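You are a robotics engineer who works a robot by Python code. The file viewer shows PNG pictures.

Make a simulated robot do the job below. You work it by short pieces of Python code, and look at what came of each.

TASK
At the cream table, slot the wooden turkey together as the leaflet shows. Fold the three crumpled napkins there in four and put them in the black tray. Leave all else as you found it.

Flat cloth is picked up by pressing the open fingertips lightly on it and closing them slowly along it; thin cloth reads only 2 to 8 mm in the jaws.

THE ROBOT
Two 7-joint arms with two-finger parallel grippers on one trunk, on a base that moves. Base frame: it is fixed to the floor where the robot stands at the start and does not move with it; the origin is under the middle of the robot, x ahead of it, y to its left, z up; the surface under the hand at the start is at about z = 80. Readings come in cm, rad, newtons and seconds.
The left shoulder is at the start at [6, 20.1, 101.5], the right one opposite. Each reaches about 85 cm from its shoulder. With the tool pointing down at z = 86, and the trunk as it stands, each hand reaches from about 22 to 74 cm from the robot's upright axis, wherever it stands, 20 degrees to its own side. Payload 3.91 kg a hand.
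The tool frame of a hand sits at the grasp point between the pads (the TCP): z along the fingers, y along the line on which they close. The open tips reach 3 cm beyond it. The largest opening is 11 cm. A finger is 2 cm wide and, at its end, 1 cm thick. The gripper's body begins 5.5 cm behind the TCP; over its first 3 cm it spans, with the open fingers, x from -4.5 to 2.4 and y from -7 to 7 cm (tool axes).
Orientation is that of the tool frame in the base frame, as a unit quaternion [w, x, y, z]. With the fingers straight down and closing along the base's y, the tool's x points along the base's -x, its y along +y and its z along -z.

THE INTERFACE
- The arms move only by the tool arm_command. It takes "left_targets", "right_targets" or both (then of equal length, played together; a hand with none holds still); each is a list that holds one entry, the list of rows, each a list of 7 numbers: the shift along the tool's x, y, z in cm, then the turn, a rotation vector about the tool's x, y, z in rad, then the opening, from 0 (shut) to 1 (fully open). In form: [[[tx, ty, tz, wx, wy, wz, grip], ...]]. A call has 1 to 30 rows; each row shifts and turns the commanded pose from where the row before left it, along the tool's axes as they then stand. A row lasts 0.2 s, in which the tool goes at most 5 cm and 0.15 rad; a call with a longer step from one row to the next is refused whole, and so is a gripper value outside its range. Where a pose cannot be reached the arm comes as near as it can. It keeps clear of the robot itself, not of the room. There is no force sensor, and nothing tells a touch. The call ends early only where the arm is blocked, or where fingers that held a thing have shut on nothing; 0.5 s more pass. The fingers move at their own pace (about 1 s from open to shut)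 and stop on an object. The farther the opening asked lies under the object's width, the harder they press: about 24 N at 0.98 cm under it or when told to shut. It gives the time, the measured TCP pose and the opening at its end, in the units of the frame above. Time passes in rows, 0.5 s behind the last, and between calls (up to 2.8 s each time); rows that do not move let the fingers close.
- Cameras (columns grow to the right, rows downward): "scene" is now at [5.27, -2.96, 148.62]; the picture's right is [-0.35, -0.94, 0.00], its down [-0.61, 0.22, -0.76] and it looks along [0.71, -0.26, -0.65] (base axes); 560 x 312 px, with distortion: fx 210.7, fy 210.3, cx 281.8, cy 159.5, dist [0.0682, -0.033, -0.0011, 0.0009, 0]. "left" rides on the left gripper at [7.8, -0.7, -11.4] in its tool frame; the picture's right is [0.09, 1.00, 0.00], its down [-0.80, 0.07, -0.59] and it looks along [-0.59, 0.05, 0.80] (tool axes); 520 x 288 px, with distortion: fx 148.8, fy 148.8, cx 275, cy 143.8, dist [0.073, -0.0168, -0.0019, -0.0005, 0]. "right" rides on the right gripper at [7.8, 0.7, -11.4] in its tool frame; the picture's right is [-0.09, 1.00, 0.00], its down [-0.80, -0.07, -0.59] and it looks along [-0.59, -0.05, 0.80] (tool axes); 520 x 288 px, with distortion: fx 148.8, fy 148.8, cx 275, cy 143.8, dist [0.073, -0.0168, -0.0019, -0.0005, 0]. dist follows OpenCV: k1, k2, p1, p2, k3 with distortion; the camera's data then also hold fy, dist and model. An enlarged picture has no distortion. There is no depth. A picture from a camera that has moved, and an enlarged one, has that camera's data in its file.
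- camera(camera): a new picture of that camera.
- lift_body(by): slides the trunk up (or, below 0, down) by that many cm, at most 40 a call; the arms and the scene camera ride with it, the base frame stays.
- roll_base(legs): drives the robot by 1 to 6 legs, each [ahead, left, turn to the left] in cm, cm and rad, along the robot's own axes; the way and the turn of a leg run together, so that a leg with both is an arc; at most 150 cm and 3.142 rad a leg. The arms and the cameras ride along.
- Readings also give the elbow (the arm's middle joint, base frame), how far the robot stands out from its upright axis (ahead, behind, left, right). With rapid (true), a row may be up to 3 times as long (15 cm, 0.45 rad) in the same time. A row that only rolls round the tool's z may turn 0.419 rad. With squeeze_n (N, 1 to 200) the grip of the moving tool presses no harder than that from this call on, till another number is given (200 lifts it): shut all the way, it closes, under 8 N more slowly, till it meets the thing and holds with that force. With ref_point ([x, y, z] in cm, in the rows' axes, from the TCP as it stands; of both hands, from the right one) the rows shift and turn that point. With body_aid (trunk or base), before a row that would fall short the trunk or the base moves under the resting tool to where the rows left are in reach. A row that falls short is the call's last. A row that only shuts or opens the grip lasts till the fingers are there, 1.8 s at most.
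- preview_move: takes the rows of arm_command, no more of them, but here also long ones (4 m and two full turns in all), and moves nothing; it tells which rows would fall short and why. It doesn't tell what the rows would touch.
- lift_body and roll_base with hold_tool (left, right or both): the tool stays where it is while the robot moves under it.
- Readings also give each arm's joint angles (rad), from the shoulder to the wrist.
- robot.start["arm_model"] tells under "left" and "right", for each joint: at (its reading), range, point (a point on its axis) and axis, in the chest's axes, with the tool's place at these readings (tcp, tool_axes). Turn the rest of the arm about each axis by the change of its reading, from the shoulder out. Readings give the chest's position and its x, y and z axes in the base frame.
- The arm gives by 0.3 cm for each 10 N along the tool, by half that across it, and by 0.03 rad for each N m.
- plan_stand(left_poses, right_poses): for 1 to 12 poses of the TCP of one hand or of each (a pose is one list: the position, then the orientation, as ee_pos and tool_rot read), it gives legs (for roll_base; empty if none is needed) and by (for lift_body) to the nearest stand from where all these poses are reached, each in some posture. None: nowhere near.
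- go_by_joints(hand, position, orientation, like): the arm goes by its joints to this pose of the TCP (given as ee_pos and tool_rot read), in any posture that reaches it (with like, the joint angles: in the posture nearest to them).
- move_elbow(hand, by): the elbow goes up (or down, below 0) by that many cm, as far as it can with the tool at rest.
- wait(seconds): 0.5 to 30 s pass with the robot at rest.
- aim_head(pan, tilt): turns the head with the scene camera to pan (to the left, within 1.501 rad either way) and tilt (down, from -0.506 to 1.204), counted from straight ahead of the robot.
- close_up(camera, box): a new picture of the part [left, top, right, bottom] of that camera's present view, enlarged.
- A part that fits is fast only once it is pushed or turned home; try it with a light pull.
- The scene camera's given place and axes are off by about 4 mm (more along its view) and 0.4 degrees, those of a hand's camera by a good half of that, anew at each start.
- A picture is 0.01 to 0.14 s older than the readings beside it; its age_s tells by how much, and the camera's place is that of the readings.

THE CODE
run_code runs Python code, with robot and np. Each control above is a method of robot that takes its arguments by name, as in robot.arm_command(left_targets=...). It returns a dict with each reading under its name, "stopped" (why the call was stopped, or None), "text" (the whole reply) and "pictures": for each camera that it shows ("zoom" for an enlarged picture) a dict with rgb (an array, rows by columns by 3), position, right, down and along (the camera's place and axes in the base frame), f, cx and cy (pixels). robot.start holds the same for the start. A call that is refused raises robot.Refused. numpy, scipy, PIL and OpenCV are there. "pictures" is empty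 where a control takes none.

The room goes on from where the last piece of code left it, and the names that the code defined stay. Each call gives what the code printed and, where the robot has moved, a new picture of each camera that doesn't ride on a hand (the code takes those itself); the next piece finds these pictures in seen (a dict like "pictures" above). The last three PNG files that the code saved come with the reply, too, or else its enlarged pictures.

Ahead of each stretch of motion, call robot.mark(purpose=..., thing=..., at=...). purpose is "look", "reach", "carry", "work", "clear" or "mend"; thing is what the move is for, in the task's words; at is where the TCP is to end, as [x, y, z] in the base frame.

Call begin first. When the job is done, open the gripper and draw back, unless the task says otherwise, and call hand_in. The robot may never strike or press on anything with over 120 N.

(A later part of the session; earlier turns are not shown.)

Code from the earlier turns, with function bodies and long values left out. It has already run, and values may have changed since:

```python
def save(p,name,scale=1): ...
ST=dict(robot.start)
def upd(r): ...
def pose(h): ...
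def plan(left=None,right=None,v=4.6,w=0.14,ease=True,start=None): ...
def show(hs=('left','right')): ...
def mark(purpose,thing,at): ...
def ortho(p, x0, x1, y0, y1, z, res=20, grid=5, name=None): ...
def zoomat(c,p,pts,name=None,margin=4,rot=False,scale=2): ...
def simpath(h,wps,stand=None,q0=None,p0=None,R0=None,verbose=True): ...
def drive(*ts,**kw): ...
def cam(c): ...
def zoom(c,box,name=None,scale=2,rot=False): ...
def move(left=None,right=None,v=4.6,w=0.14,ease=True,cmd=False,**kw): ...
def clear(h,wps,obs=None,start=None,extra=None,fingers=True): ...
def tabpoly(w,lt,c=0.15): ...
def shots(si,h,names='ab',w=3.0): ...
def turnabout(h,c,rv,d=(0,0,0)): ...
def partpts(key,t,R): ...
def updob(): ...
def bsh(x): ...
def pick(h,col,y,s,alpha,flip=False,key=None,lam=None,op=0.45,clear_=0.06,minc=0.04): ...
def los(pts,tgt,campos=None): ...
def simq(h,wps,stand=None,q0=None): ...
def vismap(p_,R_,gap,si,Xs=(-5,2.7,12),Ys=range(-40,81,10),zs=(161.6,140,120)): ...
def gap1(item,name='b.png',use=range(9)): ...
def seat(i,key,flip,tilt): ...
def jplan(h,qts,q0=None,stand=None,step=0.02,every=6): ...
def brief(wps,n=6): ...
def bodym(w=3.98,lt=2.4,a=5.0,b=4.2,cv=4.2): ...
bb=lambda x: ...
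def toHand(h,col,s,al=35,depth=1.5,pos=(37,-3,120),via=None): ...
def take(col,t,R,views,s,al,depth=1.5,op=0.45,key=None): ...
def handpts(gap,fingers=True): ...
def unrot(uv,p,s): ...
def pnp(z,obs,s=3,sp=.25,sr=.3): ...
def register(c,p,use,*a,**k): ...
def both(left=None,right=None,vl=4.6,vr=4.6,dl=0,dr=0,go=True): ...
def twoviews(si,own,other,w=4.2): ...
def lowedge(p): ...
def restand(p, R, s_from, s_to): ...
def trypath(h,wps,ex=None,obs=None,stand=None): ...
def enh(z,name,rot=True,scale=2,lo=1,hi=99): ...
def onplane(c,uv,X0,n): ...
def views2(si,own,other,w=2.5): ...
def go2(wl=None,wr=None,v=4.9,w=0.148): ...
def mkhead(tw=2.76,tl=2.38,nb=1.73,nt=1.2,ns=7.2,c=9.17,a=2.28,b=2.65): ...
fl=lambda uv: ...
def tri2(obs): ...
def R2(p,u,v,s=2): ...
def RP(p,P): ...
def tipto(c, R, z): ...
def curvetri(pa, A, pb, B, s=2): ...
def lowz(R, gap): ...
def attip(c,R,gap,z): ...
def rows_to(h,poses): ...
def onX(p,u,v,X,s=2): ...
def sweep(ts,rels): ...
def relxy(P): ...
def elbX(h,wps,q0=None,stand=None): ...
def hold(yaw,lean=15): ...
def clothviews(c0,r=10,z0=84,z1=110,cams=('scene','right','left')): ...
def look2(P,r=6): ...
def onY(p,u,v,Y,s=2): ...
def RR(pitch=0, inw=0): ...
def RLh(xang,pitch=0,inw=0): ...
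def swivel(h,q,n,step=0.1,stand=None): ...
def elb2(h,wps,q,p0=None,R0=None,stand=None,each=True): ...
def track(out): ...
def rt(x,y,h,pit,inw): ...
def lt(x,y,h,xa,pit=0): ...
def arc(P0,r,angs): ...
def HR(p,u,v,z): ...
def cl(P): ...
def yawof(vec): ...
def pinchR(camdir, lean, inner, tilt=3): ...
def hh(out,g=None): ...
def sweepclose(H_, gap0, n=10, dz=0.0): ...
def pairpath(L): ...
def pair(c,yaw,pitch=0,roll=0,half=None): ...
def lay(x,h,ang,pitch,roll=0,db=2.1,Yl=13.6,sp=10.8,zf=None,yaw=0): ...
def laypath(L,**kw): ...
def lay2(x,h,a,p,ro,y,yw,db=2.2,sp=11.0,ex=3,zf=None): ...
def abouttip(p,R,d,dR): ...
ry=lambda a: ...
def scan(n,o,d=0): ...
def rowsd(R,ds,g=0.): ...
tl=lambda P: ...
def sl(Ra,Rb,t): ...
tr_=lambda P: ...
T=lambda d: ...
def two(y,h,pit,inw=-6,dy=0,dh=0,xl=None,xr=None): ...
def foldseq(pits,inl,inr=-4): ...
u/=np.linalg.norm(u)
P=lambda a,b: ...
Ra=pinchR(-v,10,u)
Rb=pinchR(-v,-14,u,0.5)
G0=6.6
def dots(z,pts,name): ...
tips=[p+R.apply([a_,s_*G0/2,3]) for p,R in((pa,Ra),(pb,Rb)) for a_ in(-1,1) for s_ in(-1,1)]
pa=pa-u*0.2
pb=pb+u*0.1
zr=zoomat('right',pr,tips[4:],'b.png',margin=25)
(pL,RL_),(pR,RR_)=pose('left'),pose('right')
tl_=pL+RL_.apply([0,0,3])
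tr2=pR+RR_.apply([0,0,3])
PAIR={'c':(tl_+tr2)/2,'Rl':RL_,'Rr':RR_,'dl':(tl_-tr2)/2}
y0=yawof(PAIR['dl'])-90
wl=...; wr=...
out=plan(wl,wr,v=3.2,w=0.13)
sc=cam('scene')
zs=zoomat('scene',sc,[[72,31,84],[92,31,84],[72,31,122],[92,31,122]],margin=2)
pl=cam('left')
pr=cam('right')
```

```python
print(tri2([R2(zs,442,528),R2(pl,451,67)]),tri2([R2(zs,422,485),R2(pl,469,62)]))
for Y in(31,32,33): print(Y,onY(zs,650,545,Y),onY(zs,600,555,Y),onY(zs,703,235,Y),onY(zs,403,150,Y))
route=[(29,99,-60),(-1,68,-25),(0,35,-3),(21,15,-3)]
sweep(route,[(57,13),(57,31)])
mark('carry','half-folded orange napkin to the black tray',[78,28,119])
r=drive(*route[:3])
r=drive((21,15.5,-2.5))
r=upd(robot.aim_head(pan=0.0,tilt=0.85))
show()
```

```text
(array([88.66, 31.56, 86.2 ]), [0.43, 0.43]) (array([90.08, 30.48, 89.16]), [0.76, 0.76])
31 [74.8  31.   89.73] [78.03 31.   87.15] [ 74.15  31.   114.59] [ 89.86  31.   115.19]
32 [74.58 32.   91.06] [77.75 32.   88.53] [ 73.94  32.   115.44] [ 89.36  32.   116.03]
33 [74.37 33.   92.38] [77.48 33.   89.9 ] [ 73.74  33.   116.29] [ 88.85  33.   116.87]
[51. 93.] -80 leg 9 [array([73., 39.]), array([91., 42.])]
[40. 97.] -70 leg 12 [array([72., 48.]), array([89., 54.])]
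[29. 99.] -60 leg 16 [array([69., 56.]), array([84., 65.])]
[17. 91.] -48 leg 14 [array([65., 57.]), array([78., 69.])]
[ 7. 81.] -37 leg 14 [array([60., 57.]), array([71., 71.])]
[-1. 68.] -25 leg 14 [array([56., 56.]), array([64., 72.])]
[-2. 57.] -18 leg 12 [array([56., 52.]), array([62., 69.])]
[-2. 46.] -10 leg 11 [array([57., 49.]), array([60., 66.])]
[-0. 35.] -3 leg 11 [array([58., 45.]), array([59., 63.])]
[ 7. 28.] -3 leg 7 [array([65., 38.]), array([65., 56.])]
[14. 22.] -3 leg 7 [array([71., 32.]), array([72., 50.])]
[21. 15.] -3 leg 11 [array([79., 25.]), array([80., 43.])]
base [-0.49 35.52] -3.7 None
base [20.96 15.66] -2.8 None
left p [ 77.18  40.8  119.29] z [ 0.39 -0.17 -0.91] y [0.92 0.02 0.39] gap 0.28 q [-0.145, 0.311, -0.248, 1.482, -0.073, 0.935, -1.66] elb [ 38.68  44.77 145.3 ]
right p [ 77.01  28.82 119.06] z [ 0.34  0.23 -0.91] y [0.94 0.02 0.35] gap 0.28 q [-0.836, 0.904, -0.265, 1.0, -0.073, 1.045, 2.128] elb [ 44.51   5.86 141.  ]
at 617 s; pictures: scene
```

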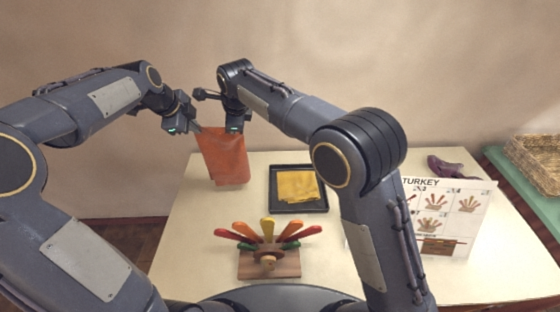

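```python
ZF=81.4
wl,wr=laypath([(75.5,35.3,90,15)],sp=11.0,db=0,Yl=26)
a=laypath([(72.8,34.3,90,10)],sp=11.1,db=0,Yl=15);b_=laypath([(72.2,32.2,90,8)],sp=11.2,db=0,Yl=13.2)
wl+=a[0]+b_[0];wr+=a[1]+b_[1]
simpath('right',wr);hh(plan(wl,wr))
mark('carry','half-folded orange napkin to the black tray',wr[-1][0])
r=move(wl,wr,v=3.0)
sc=cam('scene');zs=zoomat('scene',sc,[[70,-6,82],[74,21,82],[70,21,118],[70,-6,118]],'a.png')
pl=cam('left');zl=zoomat('left',pl,[[66,-6,80],[93,21,80],[66,21,80],[93,-6,80]],'b.png')
show()
```

```text
right [ 74.7  14.3 119.5] err 0.00 q [-0.65  0.62 -0.25  1.31 -0.04  1.05  1.89] elb [ 42.  -4. 145.] wr [ 70.   9. 139.] leaf 28.9 margin 0.95
right [ 72.3   3.2 118.6] err 0.00 q [-0.48  0.47 -0.27  1.44 -0.01  1.12  1.68] elb [ 39.  -9. 145.] wr [ 69.  -2. 138.] leaf 19.1 margin 0.89
right [ 71.8   1.3 116.5] err 0.00 q [-0.43  0.47 -0.27  1.48  0.01  1.1   1.63] elb [ 40. -10. 145.] wr [ 69.  -4. 136.] leaf 16.3 margin 0.90
hand to hand (np.float64(2.2), 0)
left p [ 71.67  13.61 116.48] z [ 0.19 -0.17 -0.97] y [0.98 0.04 0.19] gap 0.28 q [-0.639, 0.578, -0.176, 1.45, -0.187, 1.033, -0.951] elb [ 42.8   34.24 144.9 ]
right p [ 71.78   1.21 116.46] z [ 0.13  0.25 -0.96] y [0.99 0.04 0.15] gap 0.28 q [-0.435, 0.456, -0.288, 1.494, 0.012, 1.103, 1.625] elb [ 39.5   -9.82 145.3 ]
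at 620 s; pictures: scene, a.png, b.png
```

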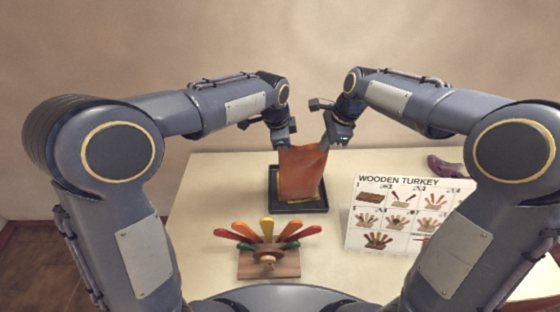

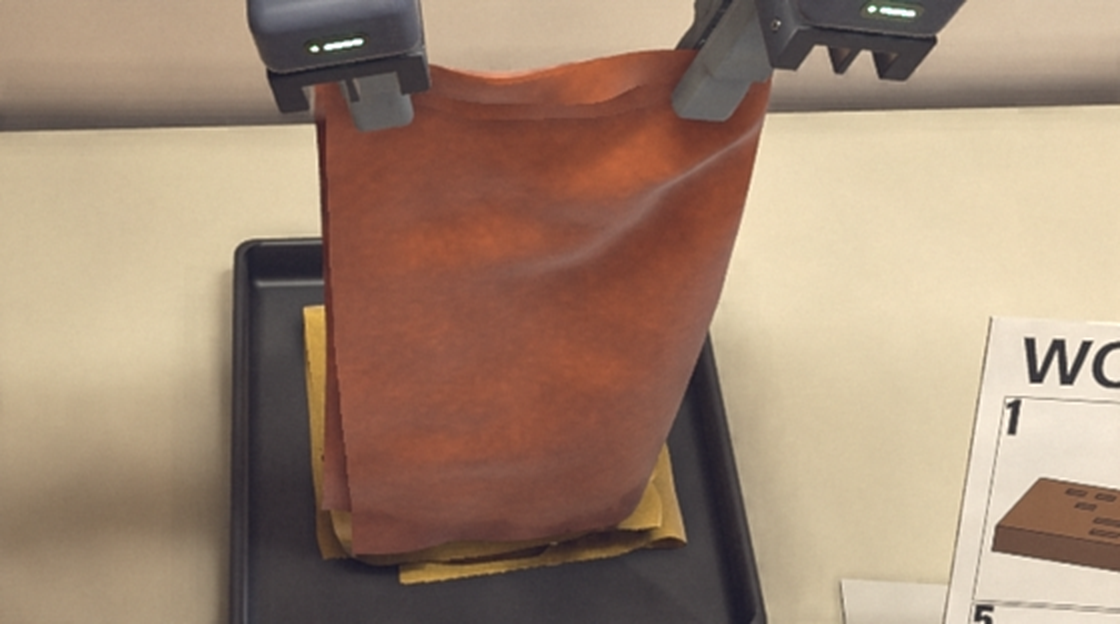

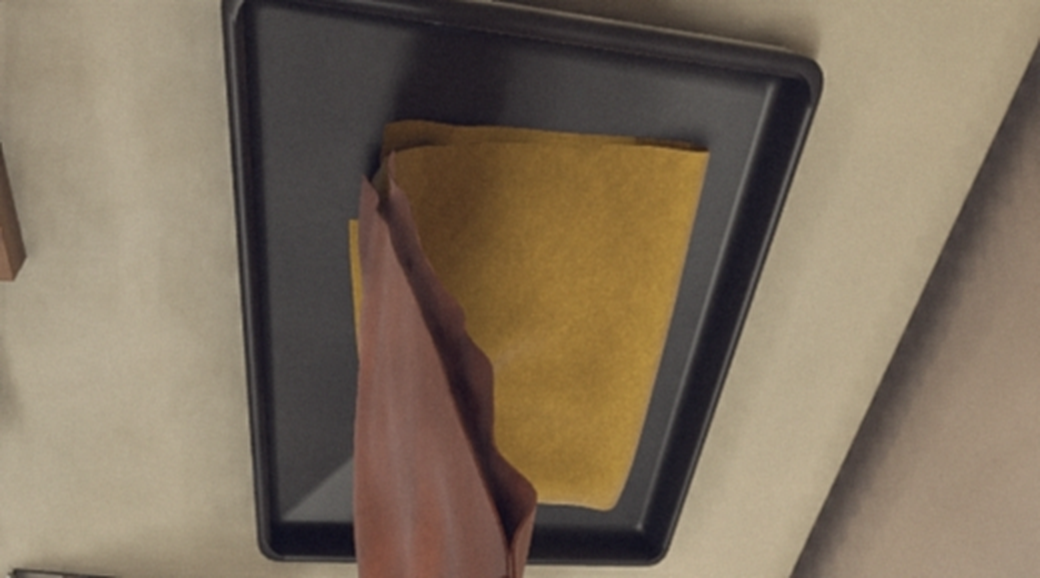

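```python
print(tri2([R2(zs,354,554),R2(zl,364,175)]),tri2([R2(zs,323,510),R2(zl,392,152)]))
for X in(71,72,73): print(X,onX(zs,630,518,X),onX(zs,540,538,X),onX(zs,770,100,X),onX(zs,316,115,X),onX(zs,670,52,X))
```

```text
(array([72.02, 14.12, 82.96]), [0.14, 0.14]) (array([72.86, 15.55, 85.61]), [0.14, 0.14])
71 [71.    1.62 86.95] [71.    5.65 85.45] [ 71.    -0.15 114.28] [ 71.    15.67 114.15] [ 71.     3.67 116.74]
72 [72.    1.29 85.3 ] [72.    5.41 83.77] [ 72.    -0.52 113.24] [ 72.    15.66 113.11] [ 72.     3.39 115.76]
73 [73.    0.97 83.66] [73.    5.17 82.09] [ 73.    -0.89 112.2 ] [ 73.    15.65 112.07] [ 73.     3.11 114.78]
at 620 s; pictures: none, as the robot has not moved
```

```python
z1=zoom('left',[215,75,345,165]);enh(z1,'a.png',rot=False,lo=0.2,hi=99.8)
z2=zoomat('scene',sc,[[72,17,108],[72,8,118]],margin=0);enh(z2,'b.png',rot=False,lo=0.2,hi=99.8)
pr=cam('right');z3=zoom('right',[170,0,400,130]);enh(z3,'c.png',rot=False,lo=0.2,hi=99.8)
```

```text
at 620 s; pictures: a.png, b.png, c.png
```

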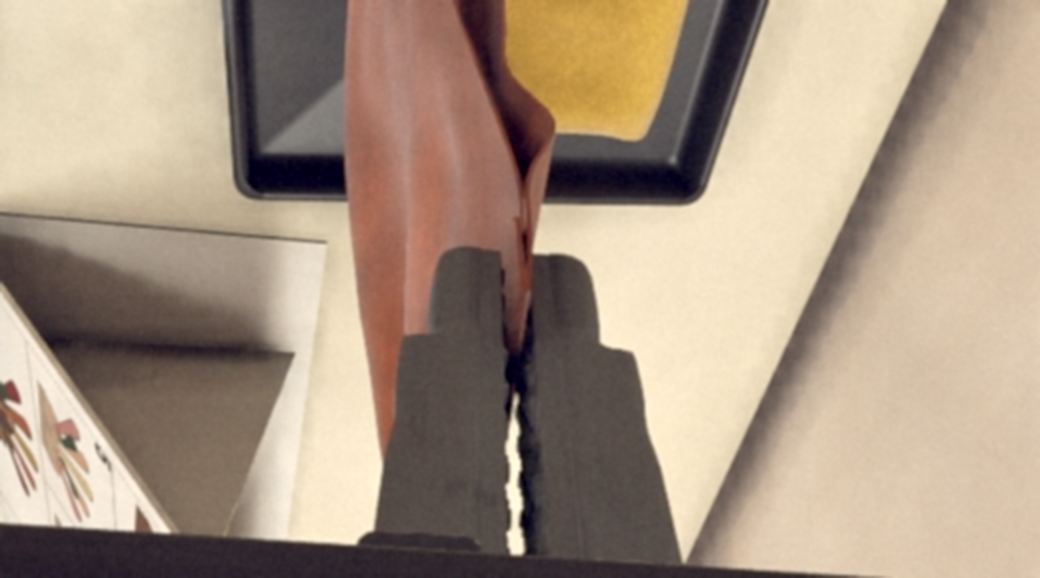

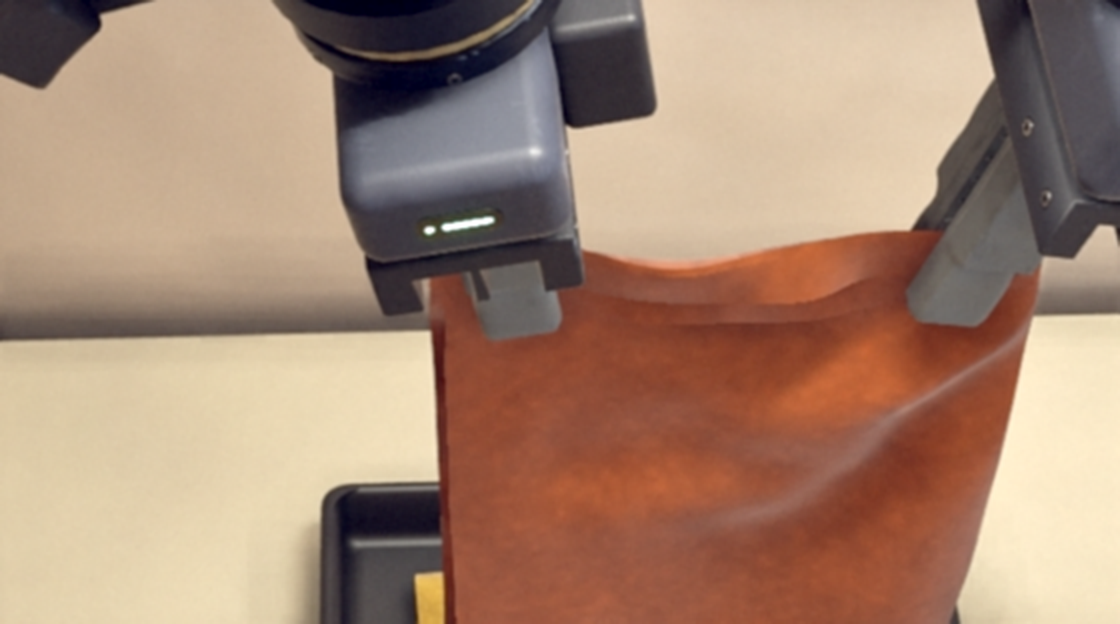

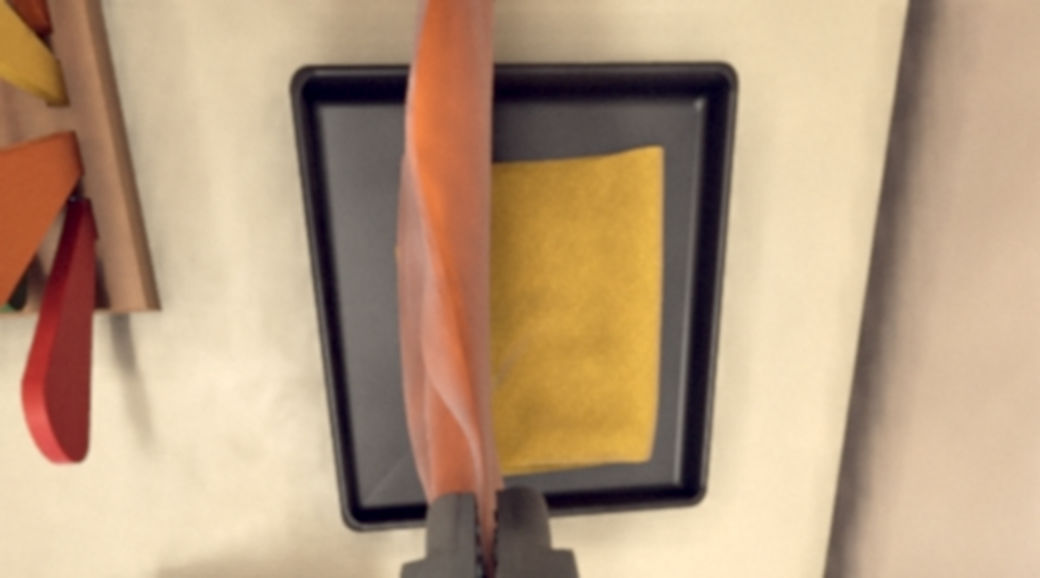

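```python
wl,wr=laypath([(73.5,30.0,90,8),(78.2,25.6,88,10),(86.3,18.4,85,16),(93.5,11.6,78,22)],sp=11.2,db=0,Yl=13.1)
hh(plan(wl,wr))
mark('work','lay the orange napkin in the tray',wr[-1][0])
r=move(wl,wr,v=2.2)
sc=cam('scene');zs=zoomat('scene',sc,[[66,-6,80],[95,21,80],[66,21,80],[95,-6,95]],'a.png')
im=ortho(zs,64,96,-8,24,81.7,res=25,grid=2,name='b.png')
pl=cam('left');save(pl,'c.png',2)
show()
```

```text
hand to hand (np.float64(2.7), 7)
left p [92.13 13.63 95.59] z [ 0.42 -0.17 -0.89] y [0.91 0.04 0.41] gap 0.28 q [-0.33, 1.237, -0.162, 0.92, -0.237, 0.627, -1.127] elb [ 57.97  28.37 128.5 ]
right p [92.44  1.15 95.65] z [ 0.36  0.25 -0.9 ] y [0.92 0.04 0.38] gap 0.28 q [-0.134, 1.169, -0.192, 0.906, 0.126, 0.721, 1.386] elb [ 57.    -6.63 128.4 ]
at 624 s; pictures: scene, a.png, b.png, c.png
```

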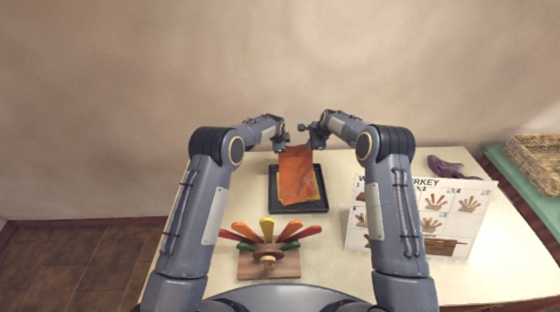

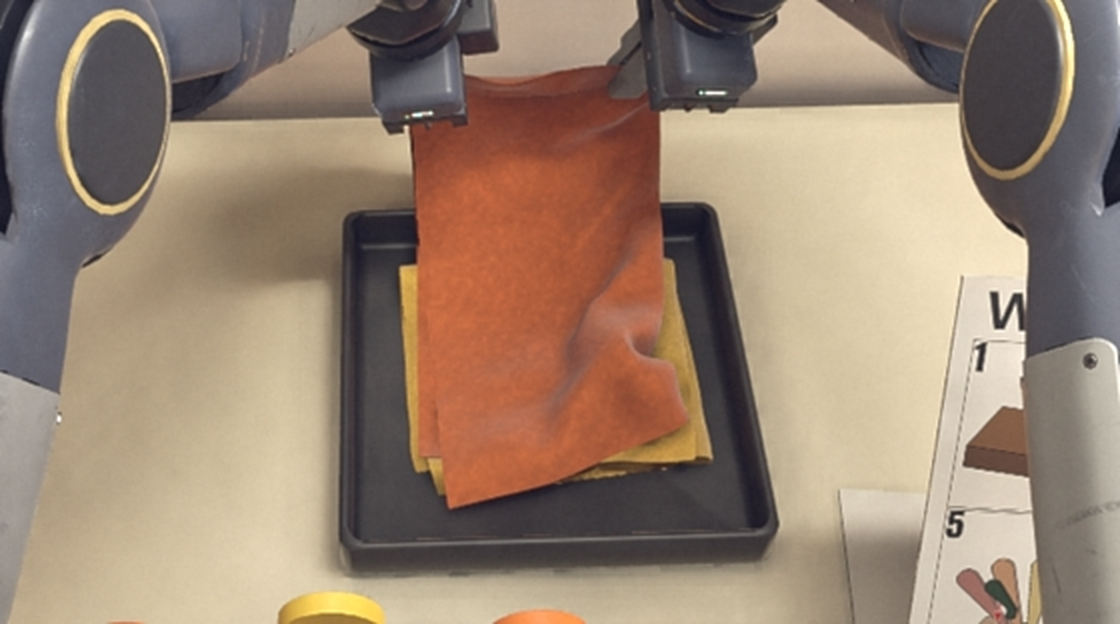

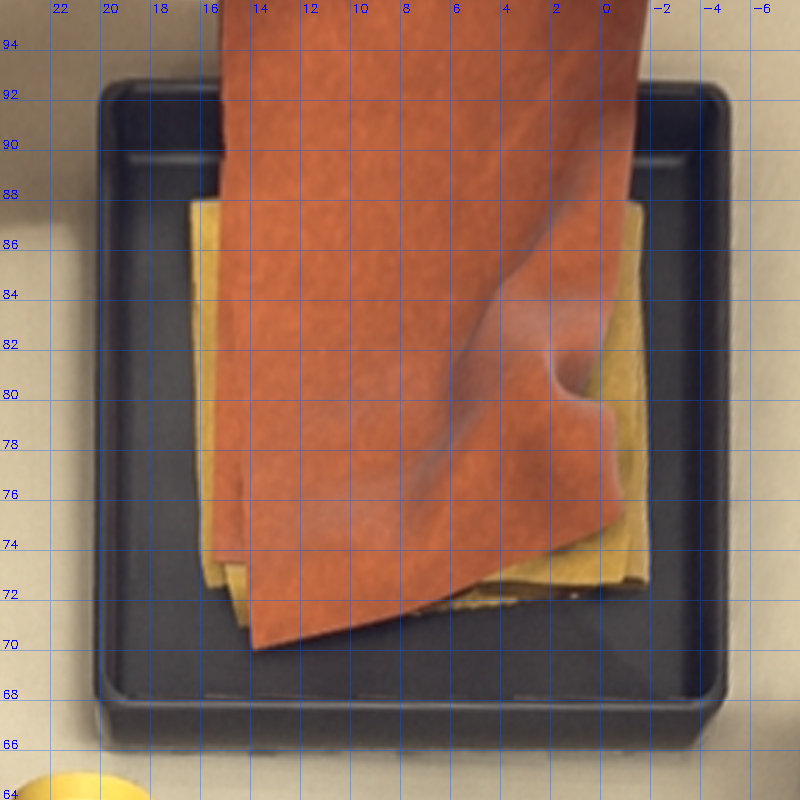

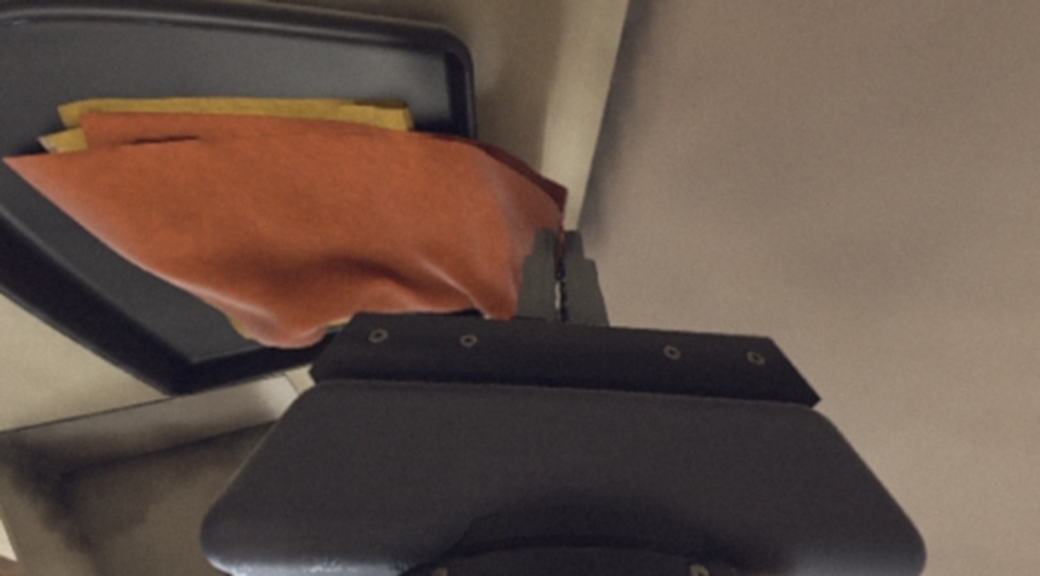

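```python
wl,wr=laypath([(86.5,19.5,85,16),(78.5,27,88,10),(73.5,31.2,90,8),(72.0,32.4,90,8)],sp=11.2,db=0.3,Yl=13.1)
mark('mend','lay the orange napkin again without the buckle',wr[-1][0])
r=move(wl,wr,v=3.0)
sc=cam('scene');zs=zoomat('scene',sc,[[70,-6,82],[74,21,82],[70,21,118],[70,-6,118]],'a.png')
pl=cam('left');zl=zoomat('left',pl,[[66,-6,80],[93,21,80],[66,21,80],[93,-6,80]],'b.png')
pr=cam('right');z3=zoom('right',[170,0,400,130]);enh(z3,'c.png',rot=False,lo=0.2,hi=99.8)
```

```text
at 628 s; pictures: scene, a.png, b.png, c.png
```

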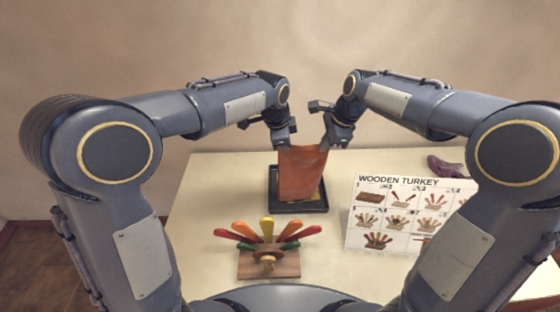

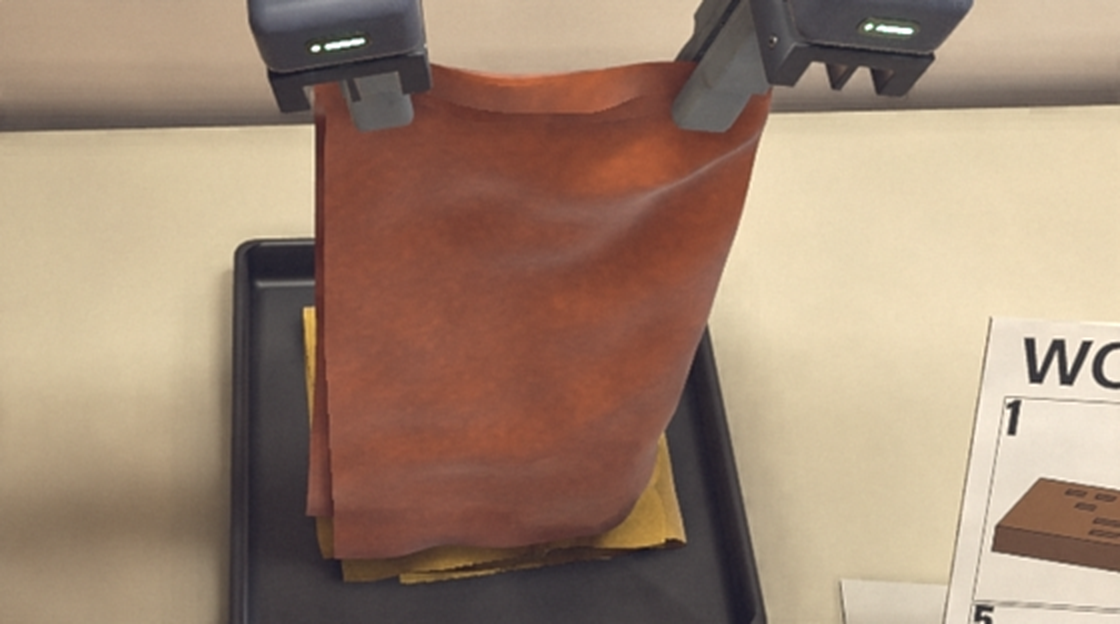

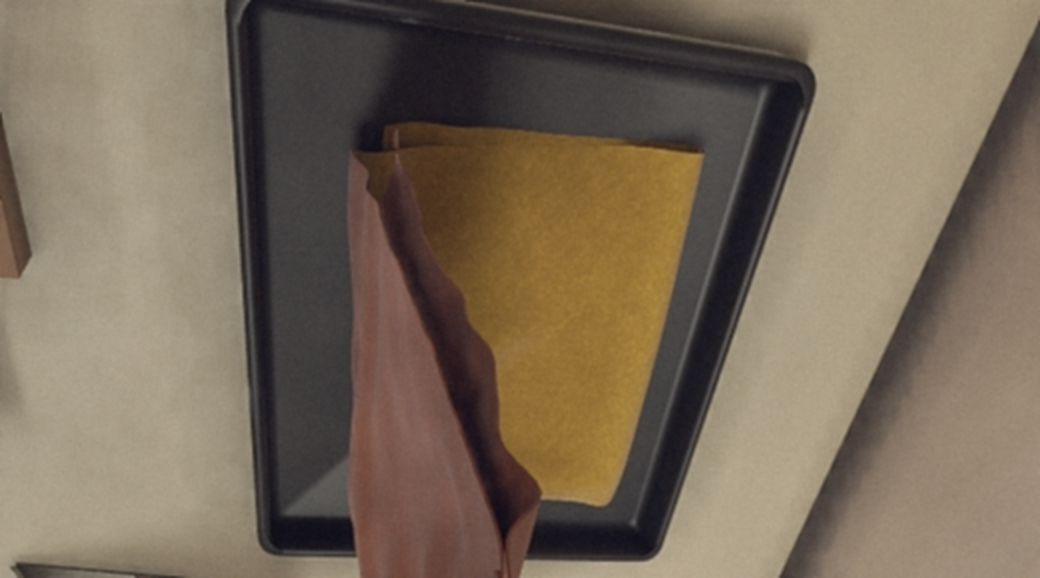

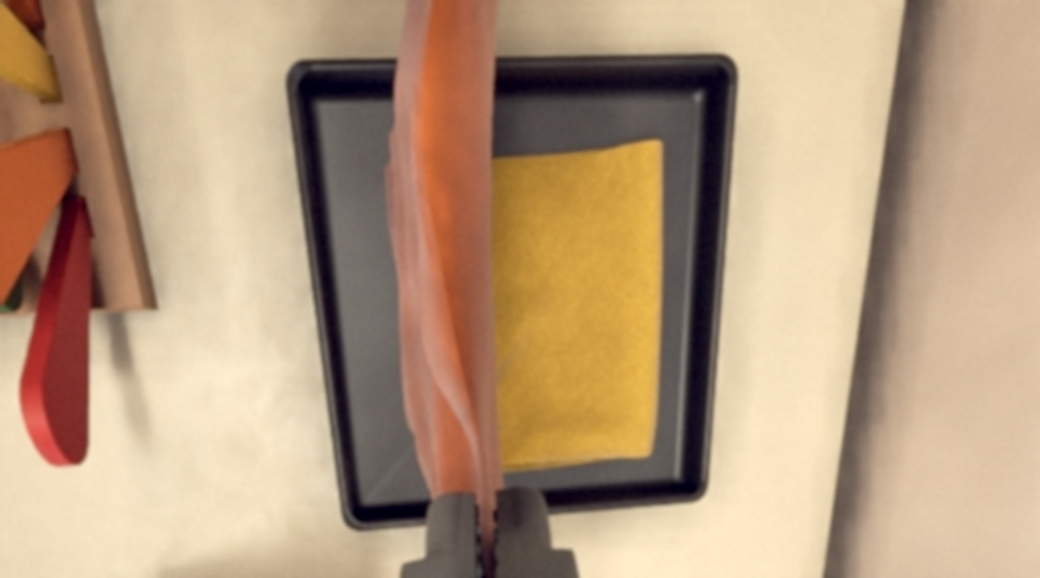

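```python
wl,wr=laypath([(71.7,29.4,90,8),(73.6,28.2,90,8),(78.5,25.5,88,10),(87.2,18.4,82,16),(93.7,11.6,72,22)],sp=11.2,db=0.3,Yl=12.7)
mark('work','lay the orange napkin in the tray',wr[-1][0])
r=move(wl,wr,v=1.8)
sc=cam('scene');zs=zoomat('scene',sc,[[66,-6,80],[95,21,80],[66,21,80],[95,-6,95]],'a.png')
im=ortho(zs,64,96,-8,24,81.7,res=25,grid=2,name='b.png')
pr=cam('right');save(pr,'c.png',2)
```

```text
at 632 s; pictures: scene, a.png, b.png, c.png
```

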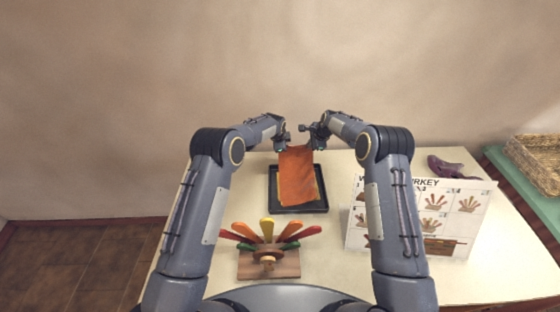

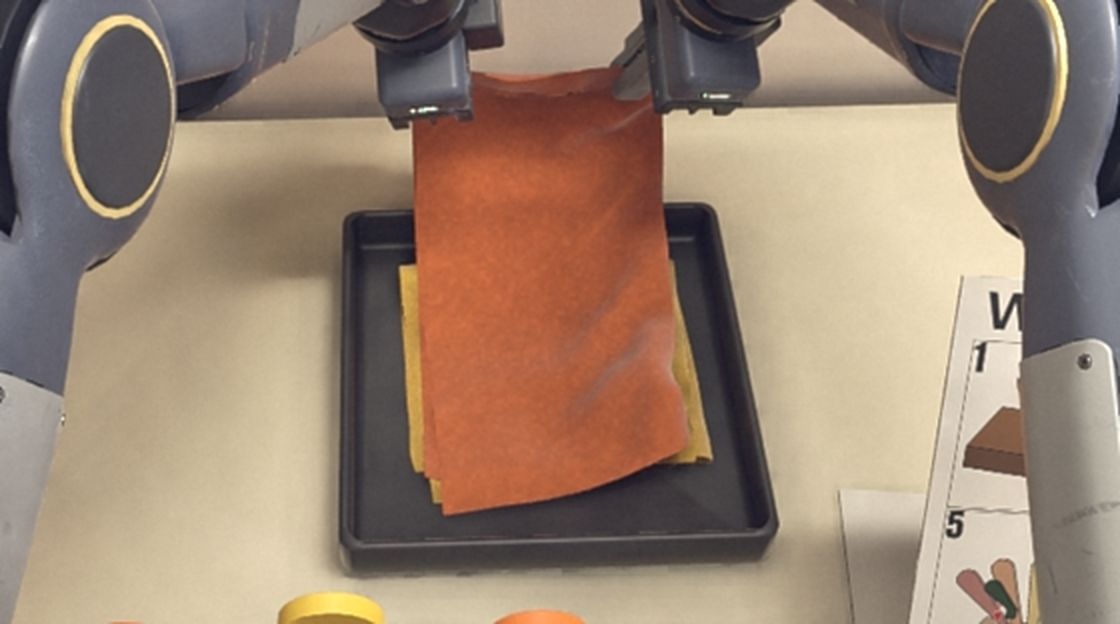

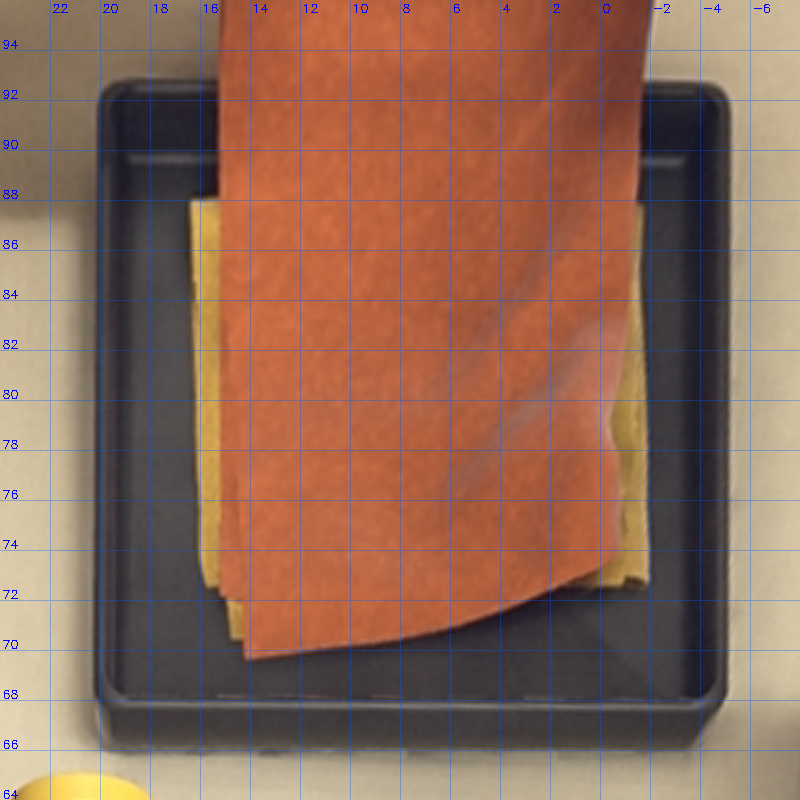

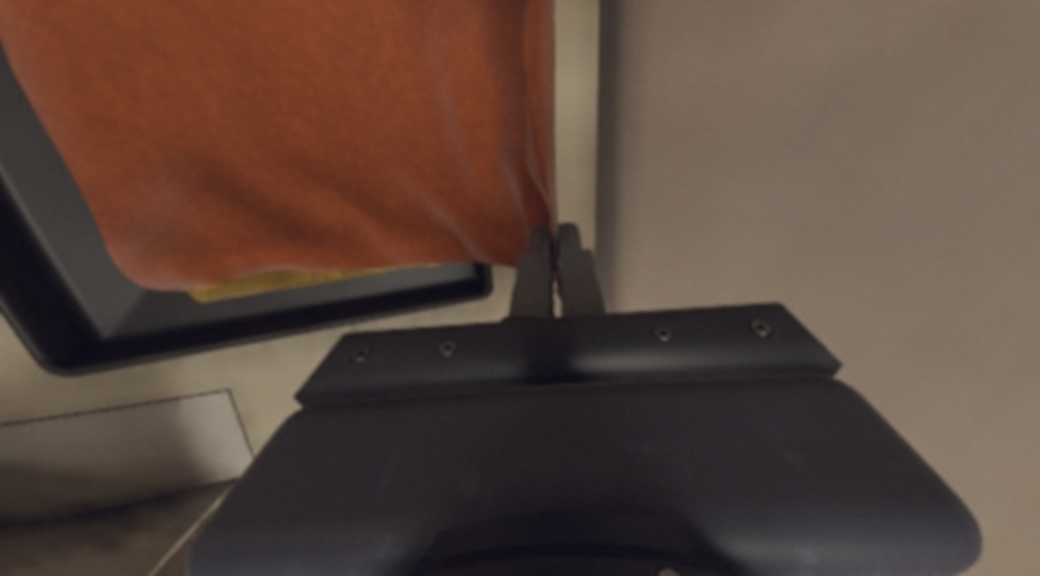

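```python
F=87.6
S=[(F-r_*np.cos(np.radians(180-a_)),r_*np.sin(np.radians(a_)),a_,p_,ro,12.8,0) for a_,r_,p_,ro in[(76,12.3,22,0),(100,11.9,22,2),(120,11.7,22,5),(140,11.8,21,8),(158,12.3,20,10),(169,12.7,20,10)]]
W_=[lay2(*s,db=0.1,sp=11.2) for s in S];wl=[w[0] for w in W_];wr=[w[1] for w in W_];hh(plan(wl,wr));print(np.round(S,1))
simpath('right',wr[-3:]);clear('left',wl);clear('right',wr)
```

```text
hand to hand (np.float64(2.8), 5)
[[ 90.6  11.9  76.   22.    0.   12.8   0. ]
 [ 85.5  11.7 100.   22.    2.   12.8   0. ]
 [ 81.8  10.1 120.   22.    5.   12.8   0. ]
 [ 78.6   7.6 140.   21.    8.   12.8   0. ]
 [ 76.2   4.6 158.   20.   10.   12.8   0. ]
 [ 75.1   2.4 169.   20.   10.   12.8   0. ]]
right [77.6  1.3 91.7] err 0.00 q [-0.35  0.96 -0.36  1.64  0.11  0.25  1.48] elb [ 52.  -4. 136.] wr [ 70.  -1. 111.] leaf 10.2 margin 0.97
right [75.3  1.4 88.8] err 0.00 q [-0.38  1.01 -0.39  1.7   0.12  0.16  1.51] elb [ 53.  -2. 135.] wr [ 68.  -0. 108.] leaf 10.1 margin 0.95
right [74.2  1.4 86.6] err 0.00 q [-0.36  1.05 -0.37  1.73  0.12  0.09  1.51] elb [ 54.  -2. 134.] wr [ 67.  -0. 106.] leaf 10.0 margin 0.92
{'leaflet': (np.float64(22.9), array([77. , 13.9, 91.1]), array([-4.7, -1.8, -7.5])), 'turkey': (np.float64(7.3), array([74. , 14. , 86.4]), array([ -2.,  -4., -22.])), 'block': (np.float64(10.7), array([74. , 14. , 86.4]), array([ 2.4, -5.8, -5.5])), 'tray': (np.float64(0.3), array([74. , 14. , 86.4]), array([-0.5, -1.5,  3. ])), 'wall': (np.float64(10.6), array([91.5, 13.3, 95.8]), array([1., 2., 3.]))}
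{'leaflet': (np.float64(5.2), array([78.6,  1.2, 92.5]), array([ -4.,  -4., -17.])), 'turkey': (np.float64(9.7), array([74.2,  1.4, 86.6]), array([  2.6,  -5.4, -12. ])), 'block': (np.float64(13.0), array([74.2,  1.4, 86.6]), array([ 2.4, -5.8, -5.5])), 'tray': (np.float64(0.2), array([74.2,  1.4, 86.6]), array([-0.5, -1. ,  3. ])), 'wall': (np.float64(9.9), array([91.6,  0.9, 95.6]), array([-2.4,  5.8, -5.5]))}
at 632 s; pictures: none, as the robot has not moved
```

```python
mark('work','fold the orange napkin in four',wr[-1][0])
r=move(wl,wr,v=2.0)
def trayviews(z=82.2):
    global sc,zs,pr,zr,pl,zl
    sc=cam('scene');zs=zoomat('scene',sc,[[66,-6,80],[95,21,80],[66,21,80],[95,-6,90]]);ortho(zs,64,96,-8,24,z,res=25,grid=2,name='a.png')
    pr=cam('right');zr=zoomat('right',pr,[[69,-3,81],[90,-3,81],[69,10,81],[90,10,81]]);enh(zr,'b.png',rot=False)
    pl=cam('left');zl=zoomat('left',pl,[[69,6,81],[90,6,81],[69,18,81],[90,18,81]]);enh(zl,'c.png',rot=False)
trayviews(82.4)
show()
```

```text
left p [74.03 13.9  86.21] z [ 0.37 -0.38 -0.85] y [0.92 0.05 0.38] gap 0.28 q [-0.257, 1.101, -0.079, 1.738, -0.284, -0.106, -1.101] elb [ 57.09  32.33 131.6 ]
right p [74.16  1.34 86.68] z [ 0.34  0.08 -0.94] y [0.94 0.04 0.34] gap 0.28 q [-0.354, 1.037, -0.374, 1.747, 0.147, 0.087, 1.475] elb [ 53.69  -2.26 134.2 ]
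at 635 s; pictures: scene, a.png, b.png, c.png
```

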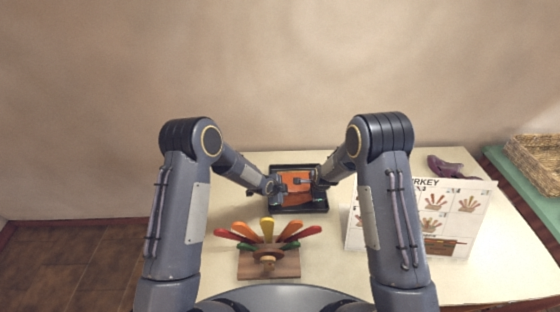

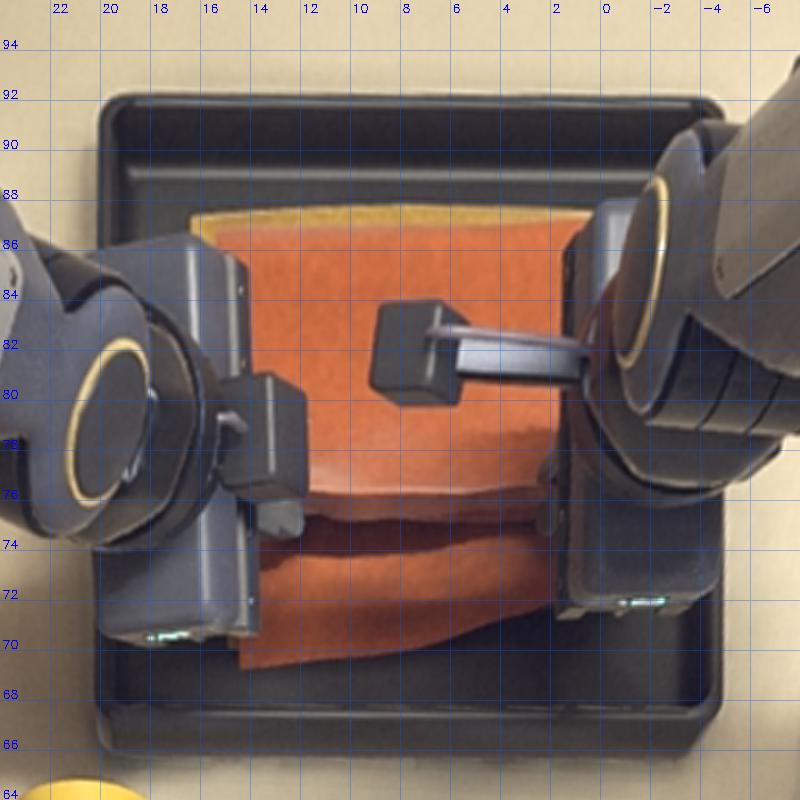

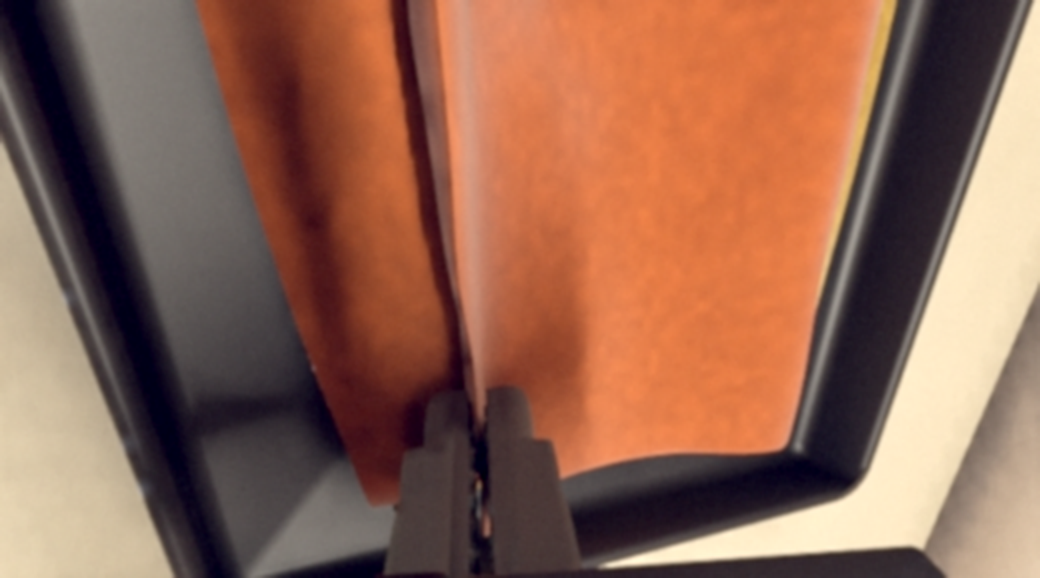

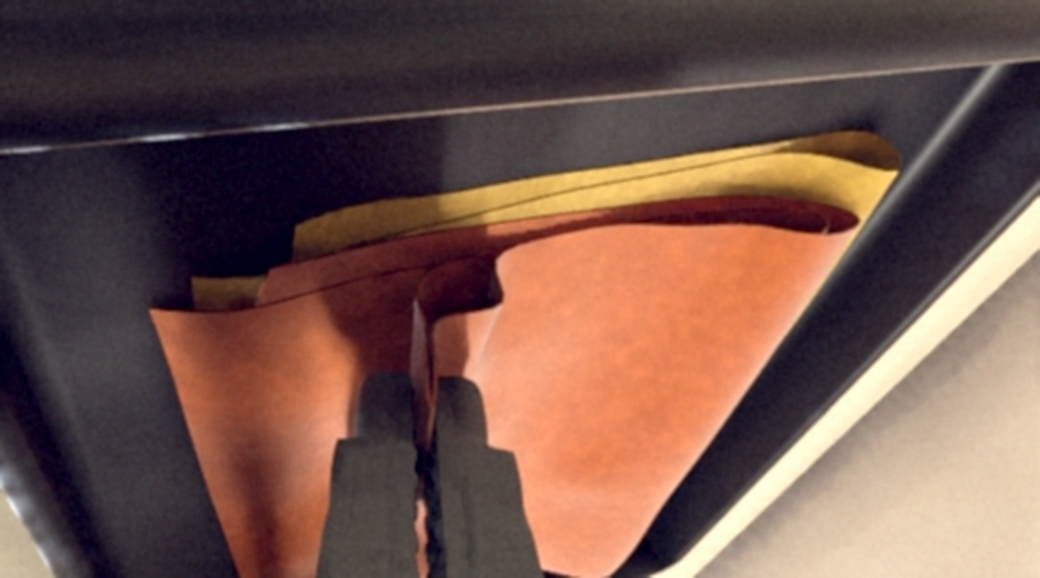

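```python
a=lay2(73.7,2.05,180,18,10,12.8,0,db=0.2,sp=11.2)
mark('work','fold the orange napkin in four',a[1][0])
r=move([a[0]],[a[1]],v=0.7)
ux=np.array([-1.,0,0]);g=2.4/11
mark('clear','orange napkin',a[1][0]+ux*3+[0,0,12])
wl,wr=[[(p+ux*0.5,R,g*.5),(p+ux*1.0+[0,0,.1],R,g),(p+ux*1.3+[0,0,.15],R,g)] for p,R,_ in a]
r=move(wl,wr,v=0.4,ease=False)
trayviews(82.4);show()
```

```text
left p [71.41 13.92 86.17] z [ 0.34 -0.38 -0.86] y [0.94 0.06 0.34] gap 2.34 q [-0.272, 1.08, -0.08, 1.81, -0.269, -0.119, -1.082] elb [ 56.59  32.24 132.3 ]
right p [71.73  1.32 86.43] z [ 0.31  0.06 -0.95] y [0.95 0.04 0.32] gap 2.38 q [-0.38, 1.025, -0.389, 1.817, 0.159, 0.068, 1.482] elb [ 53.18  -1.82 134.8 ]
at 638 s; pictures: scene, a.png, b.png, c.png
```

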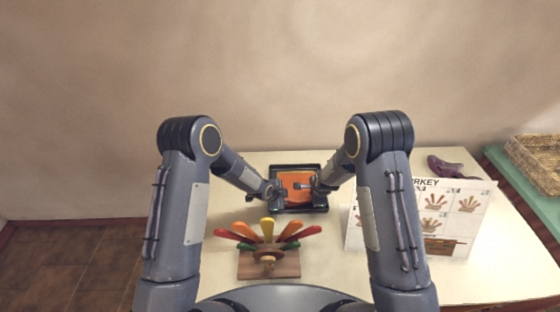

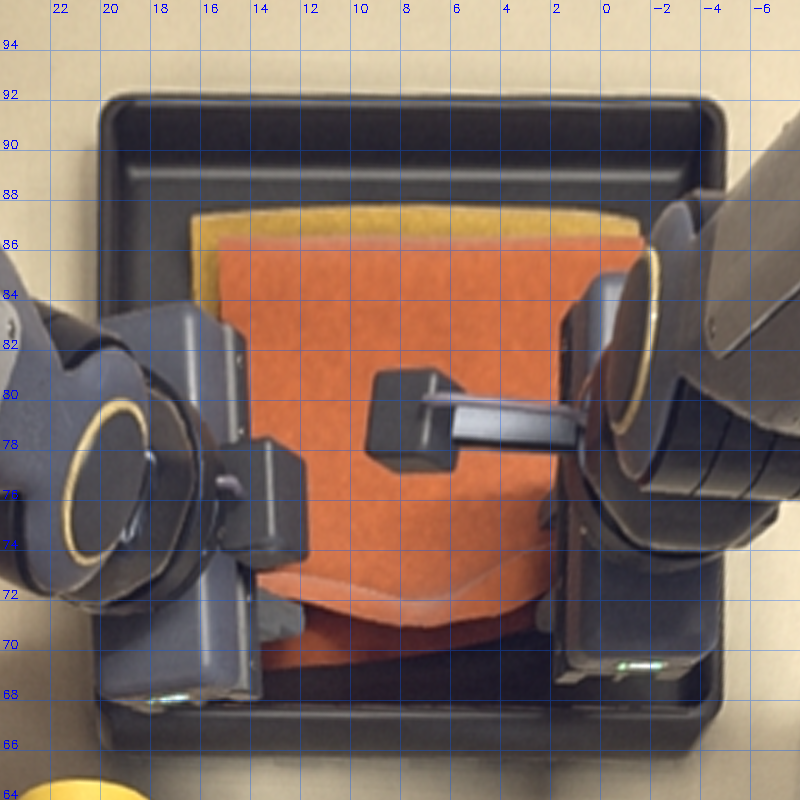

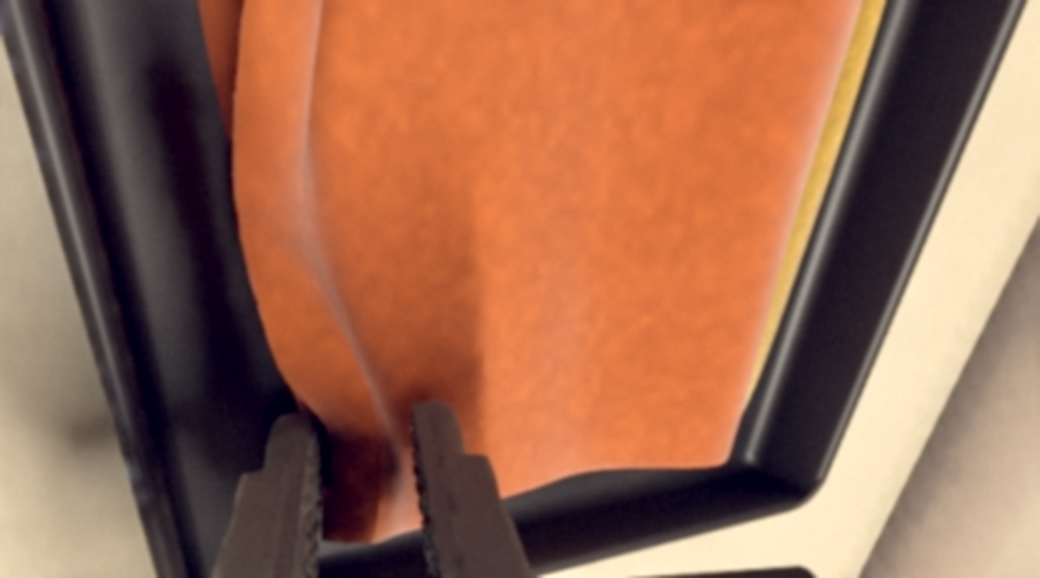

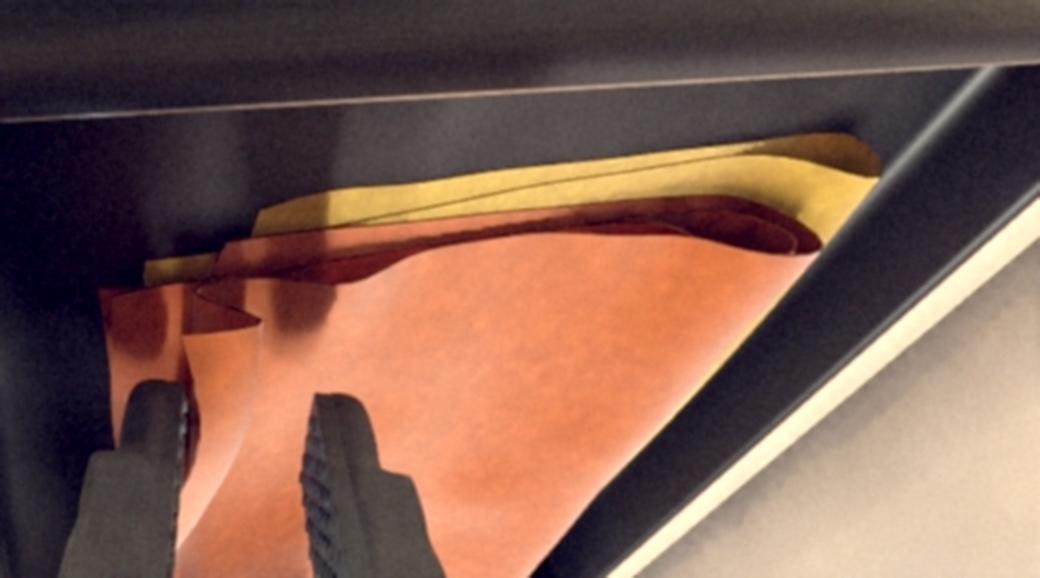

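```python
(pL,RL_),(pR,RR_)=pose('left'),pose('right');g=3.0/11
wl=[(*abouttip(pL,RL_,ux*0.8+[0,0,0.6],ry(2)),g),(*abouttip(pL,RL_,ux*1.5+[0,0,3],ry(5)),g),(*abouttip(pL,RL_,[1,3,14],ry(8)),g),(*abouttip(pL,RL_,[0,12,28],ry(8)),g)]
wr=[(pR+ux*0.9+[0,0,0.5],RR_,g),(pR+ux*1.6+[0,0,3],RR_,g),(pR+[1,1,14],RR_,g),(pR+[1,-3,30],RR_,g)]
hh(plan(wl,wr));clear('left',wl);clear('right',wr)
mark('clear','orange napkin',wr[-1][0])
r=move(wl[:2],wr[:2],v=1.0)
r=move(wl[2:],wr[2:],v=4.5)
sc=cam('scene');zs=zoomat('scene',sc,[[66,-6,80],[95,21,80],[66,21,80],[95,-6,85]],'a.png')
ortho(zs,64,96,-8,24,82.3,res=25,grid=2,name='b.png')
pl=cam('left');zl=zoomat('left',pl,[[66,-6,80],[93,21,80],[66,21,80],[93,-6,80]]);enh(zl,'c.png',rot=False)
show()
```

```text
hand to hand (np.float64(2.6), 0)
{'leaflet': (np.float64(22.1), array([70.3, 13.9, 88.7]), array([-4.7, -1.8, -7.5])), 'turkey': (np.float64(5.6), array([70.7, 13.9, 86.8]), array([ -1.,  -4., -20.])), 'block': (np.float64(8.6), array([70.7, 13.9, 86.8]), array([ 2.4, -5.8, -5.5])), 'tray': (np.float64(0.3), array([70.7, 13.9, 86.8]), array([ 1. , -1.5,  3. ])), 'wall': (np.float64(27.9), array([ 72.8,  17.1, 100.5]), array([ 2.4,  5.8, -5.5]))}
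{'leaflet': (np.float64(5.5), array([70.2,  1.3, 89.6]), array([ -4.7,  -1.8, -12. ])), 'turkey': (np.float64(6.7), array([70.3,  1.3, 88.7]), array([ 2.4, -5.8, -8.5])), 'block': (np.float64(11.2), array([70.9,  1.3, 86.9]), array([ 2.4, -5.8, -5.5])), 'tray': (np.float64(0.2), array([70.9,  1.3, 86.9]), array([ 1. , -2.5,  3. ])), 'wall': (np.float64(28.6), array([ 72.7,  -1.7, 116.4]), array([-2.4,  5.8, -5.5]))}
left p [ 71.89  26.03 114.24] z [ 0.21 -0.39 -0.9 ] y [0.98 0.05 0.21] gap 2.97 q [-0.003, 0.372, 0.197, 1.686, -0.091, 0.853, -1.33] elb [ 40.74  45.83 144.1 ]
right p [ 72.74  -1.66 116.47] z [ 0.31  0.06 -0.95] y [0.95 0.04 0.31] gap 2.97 q [-0.749, 0.449, -0.667, 1.602, -0.042, 0.901, 1.614] elb [ 36.94  -6.22 146.6 ]
at 642 s; pictures: scene, a.png, b.png, c.png
```

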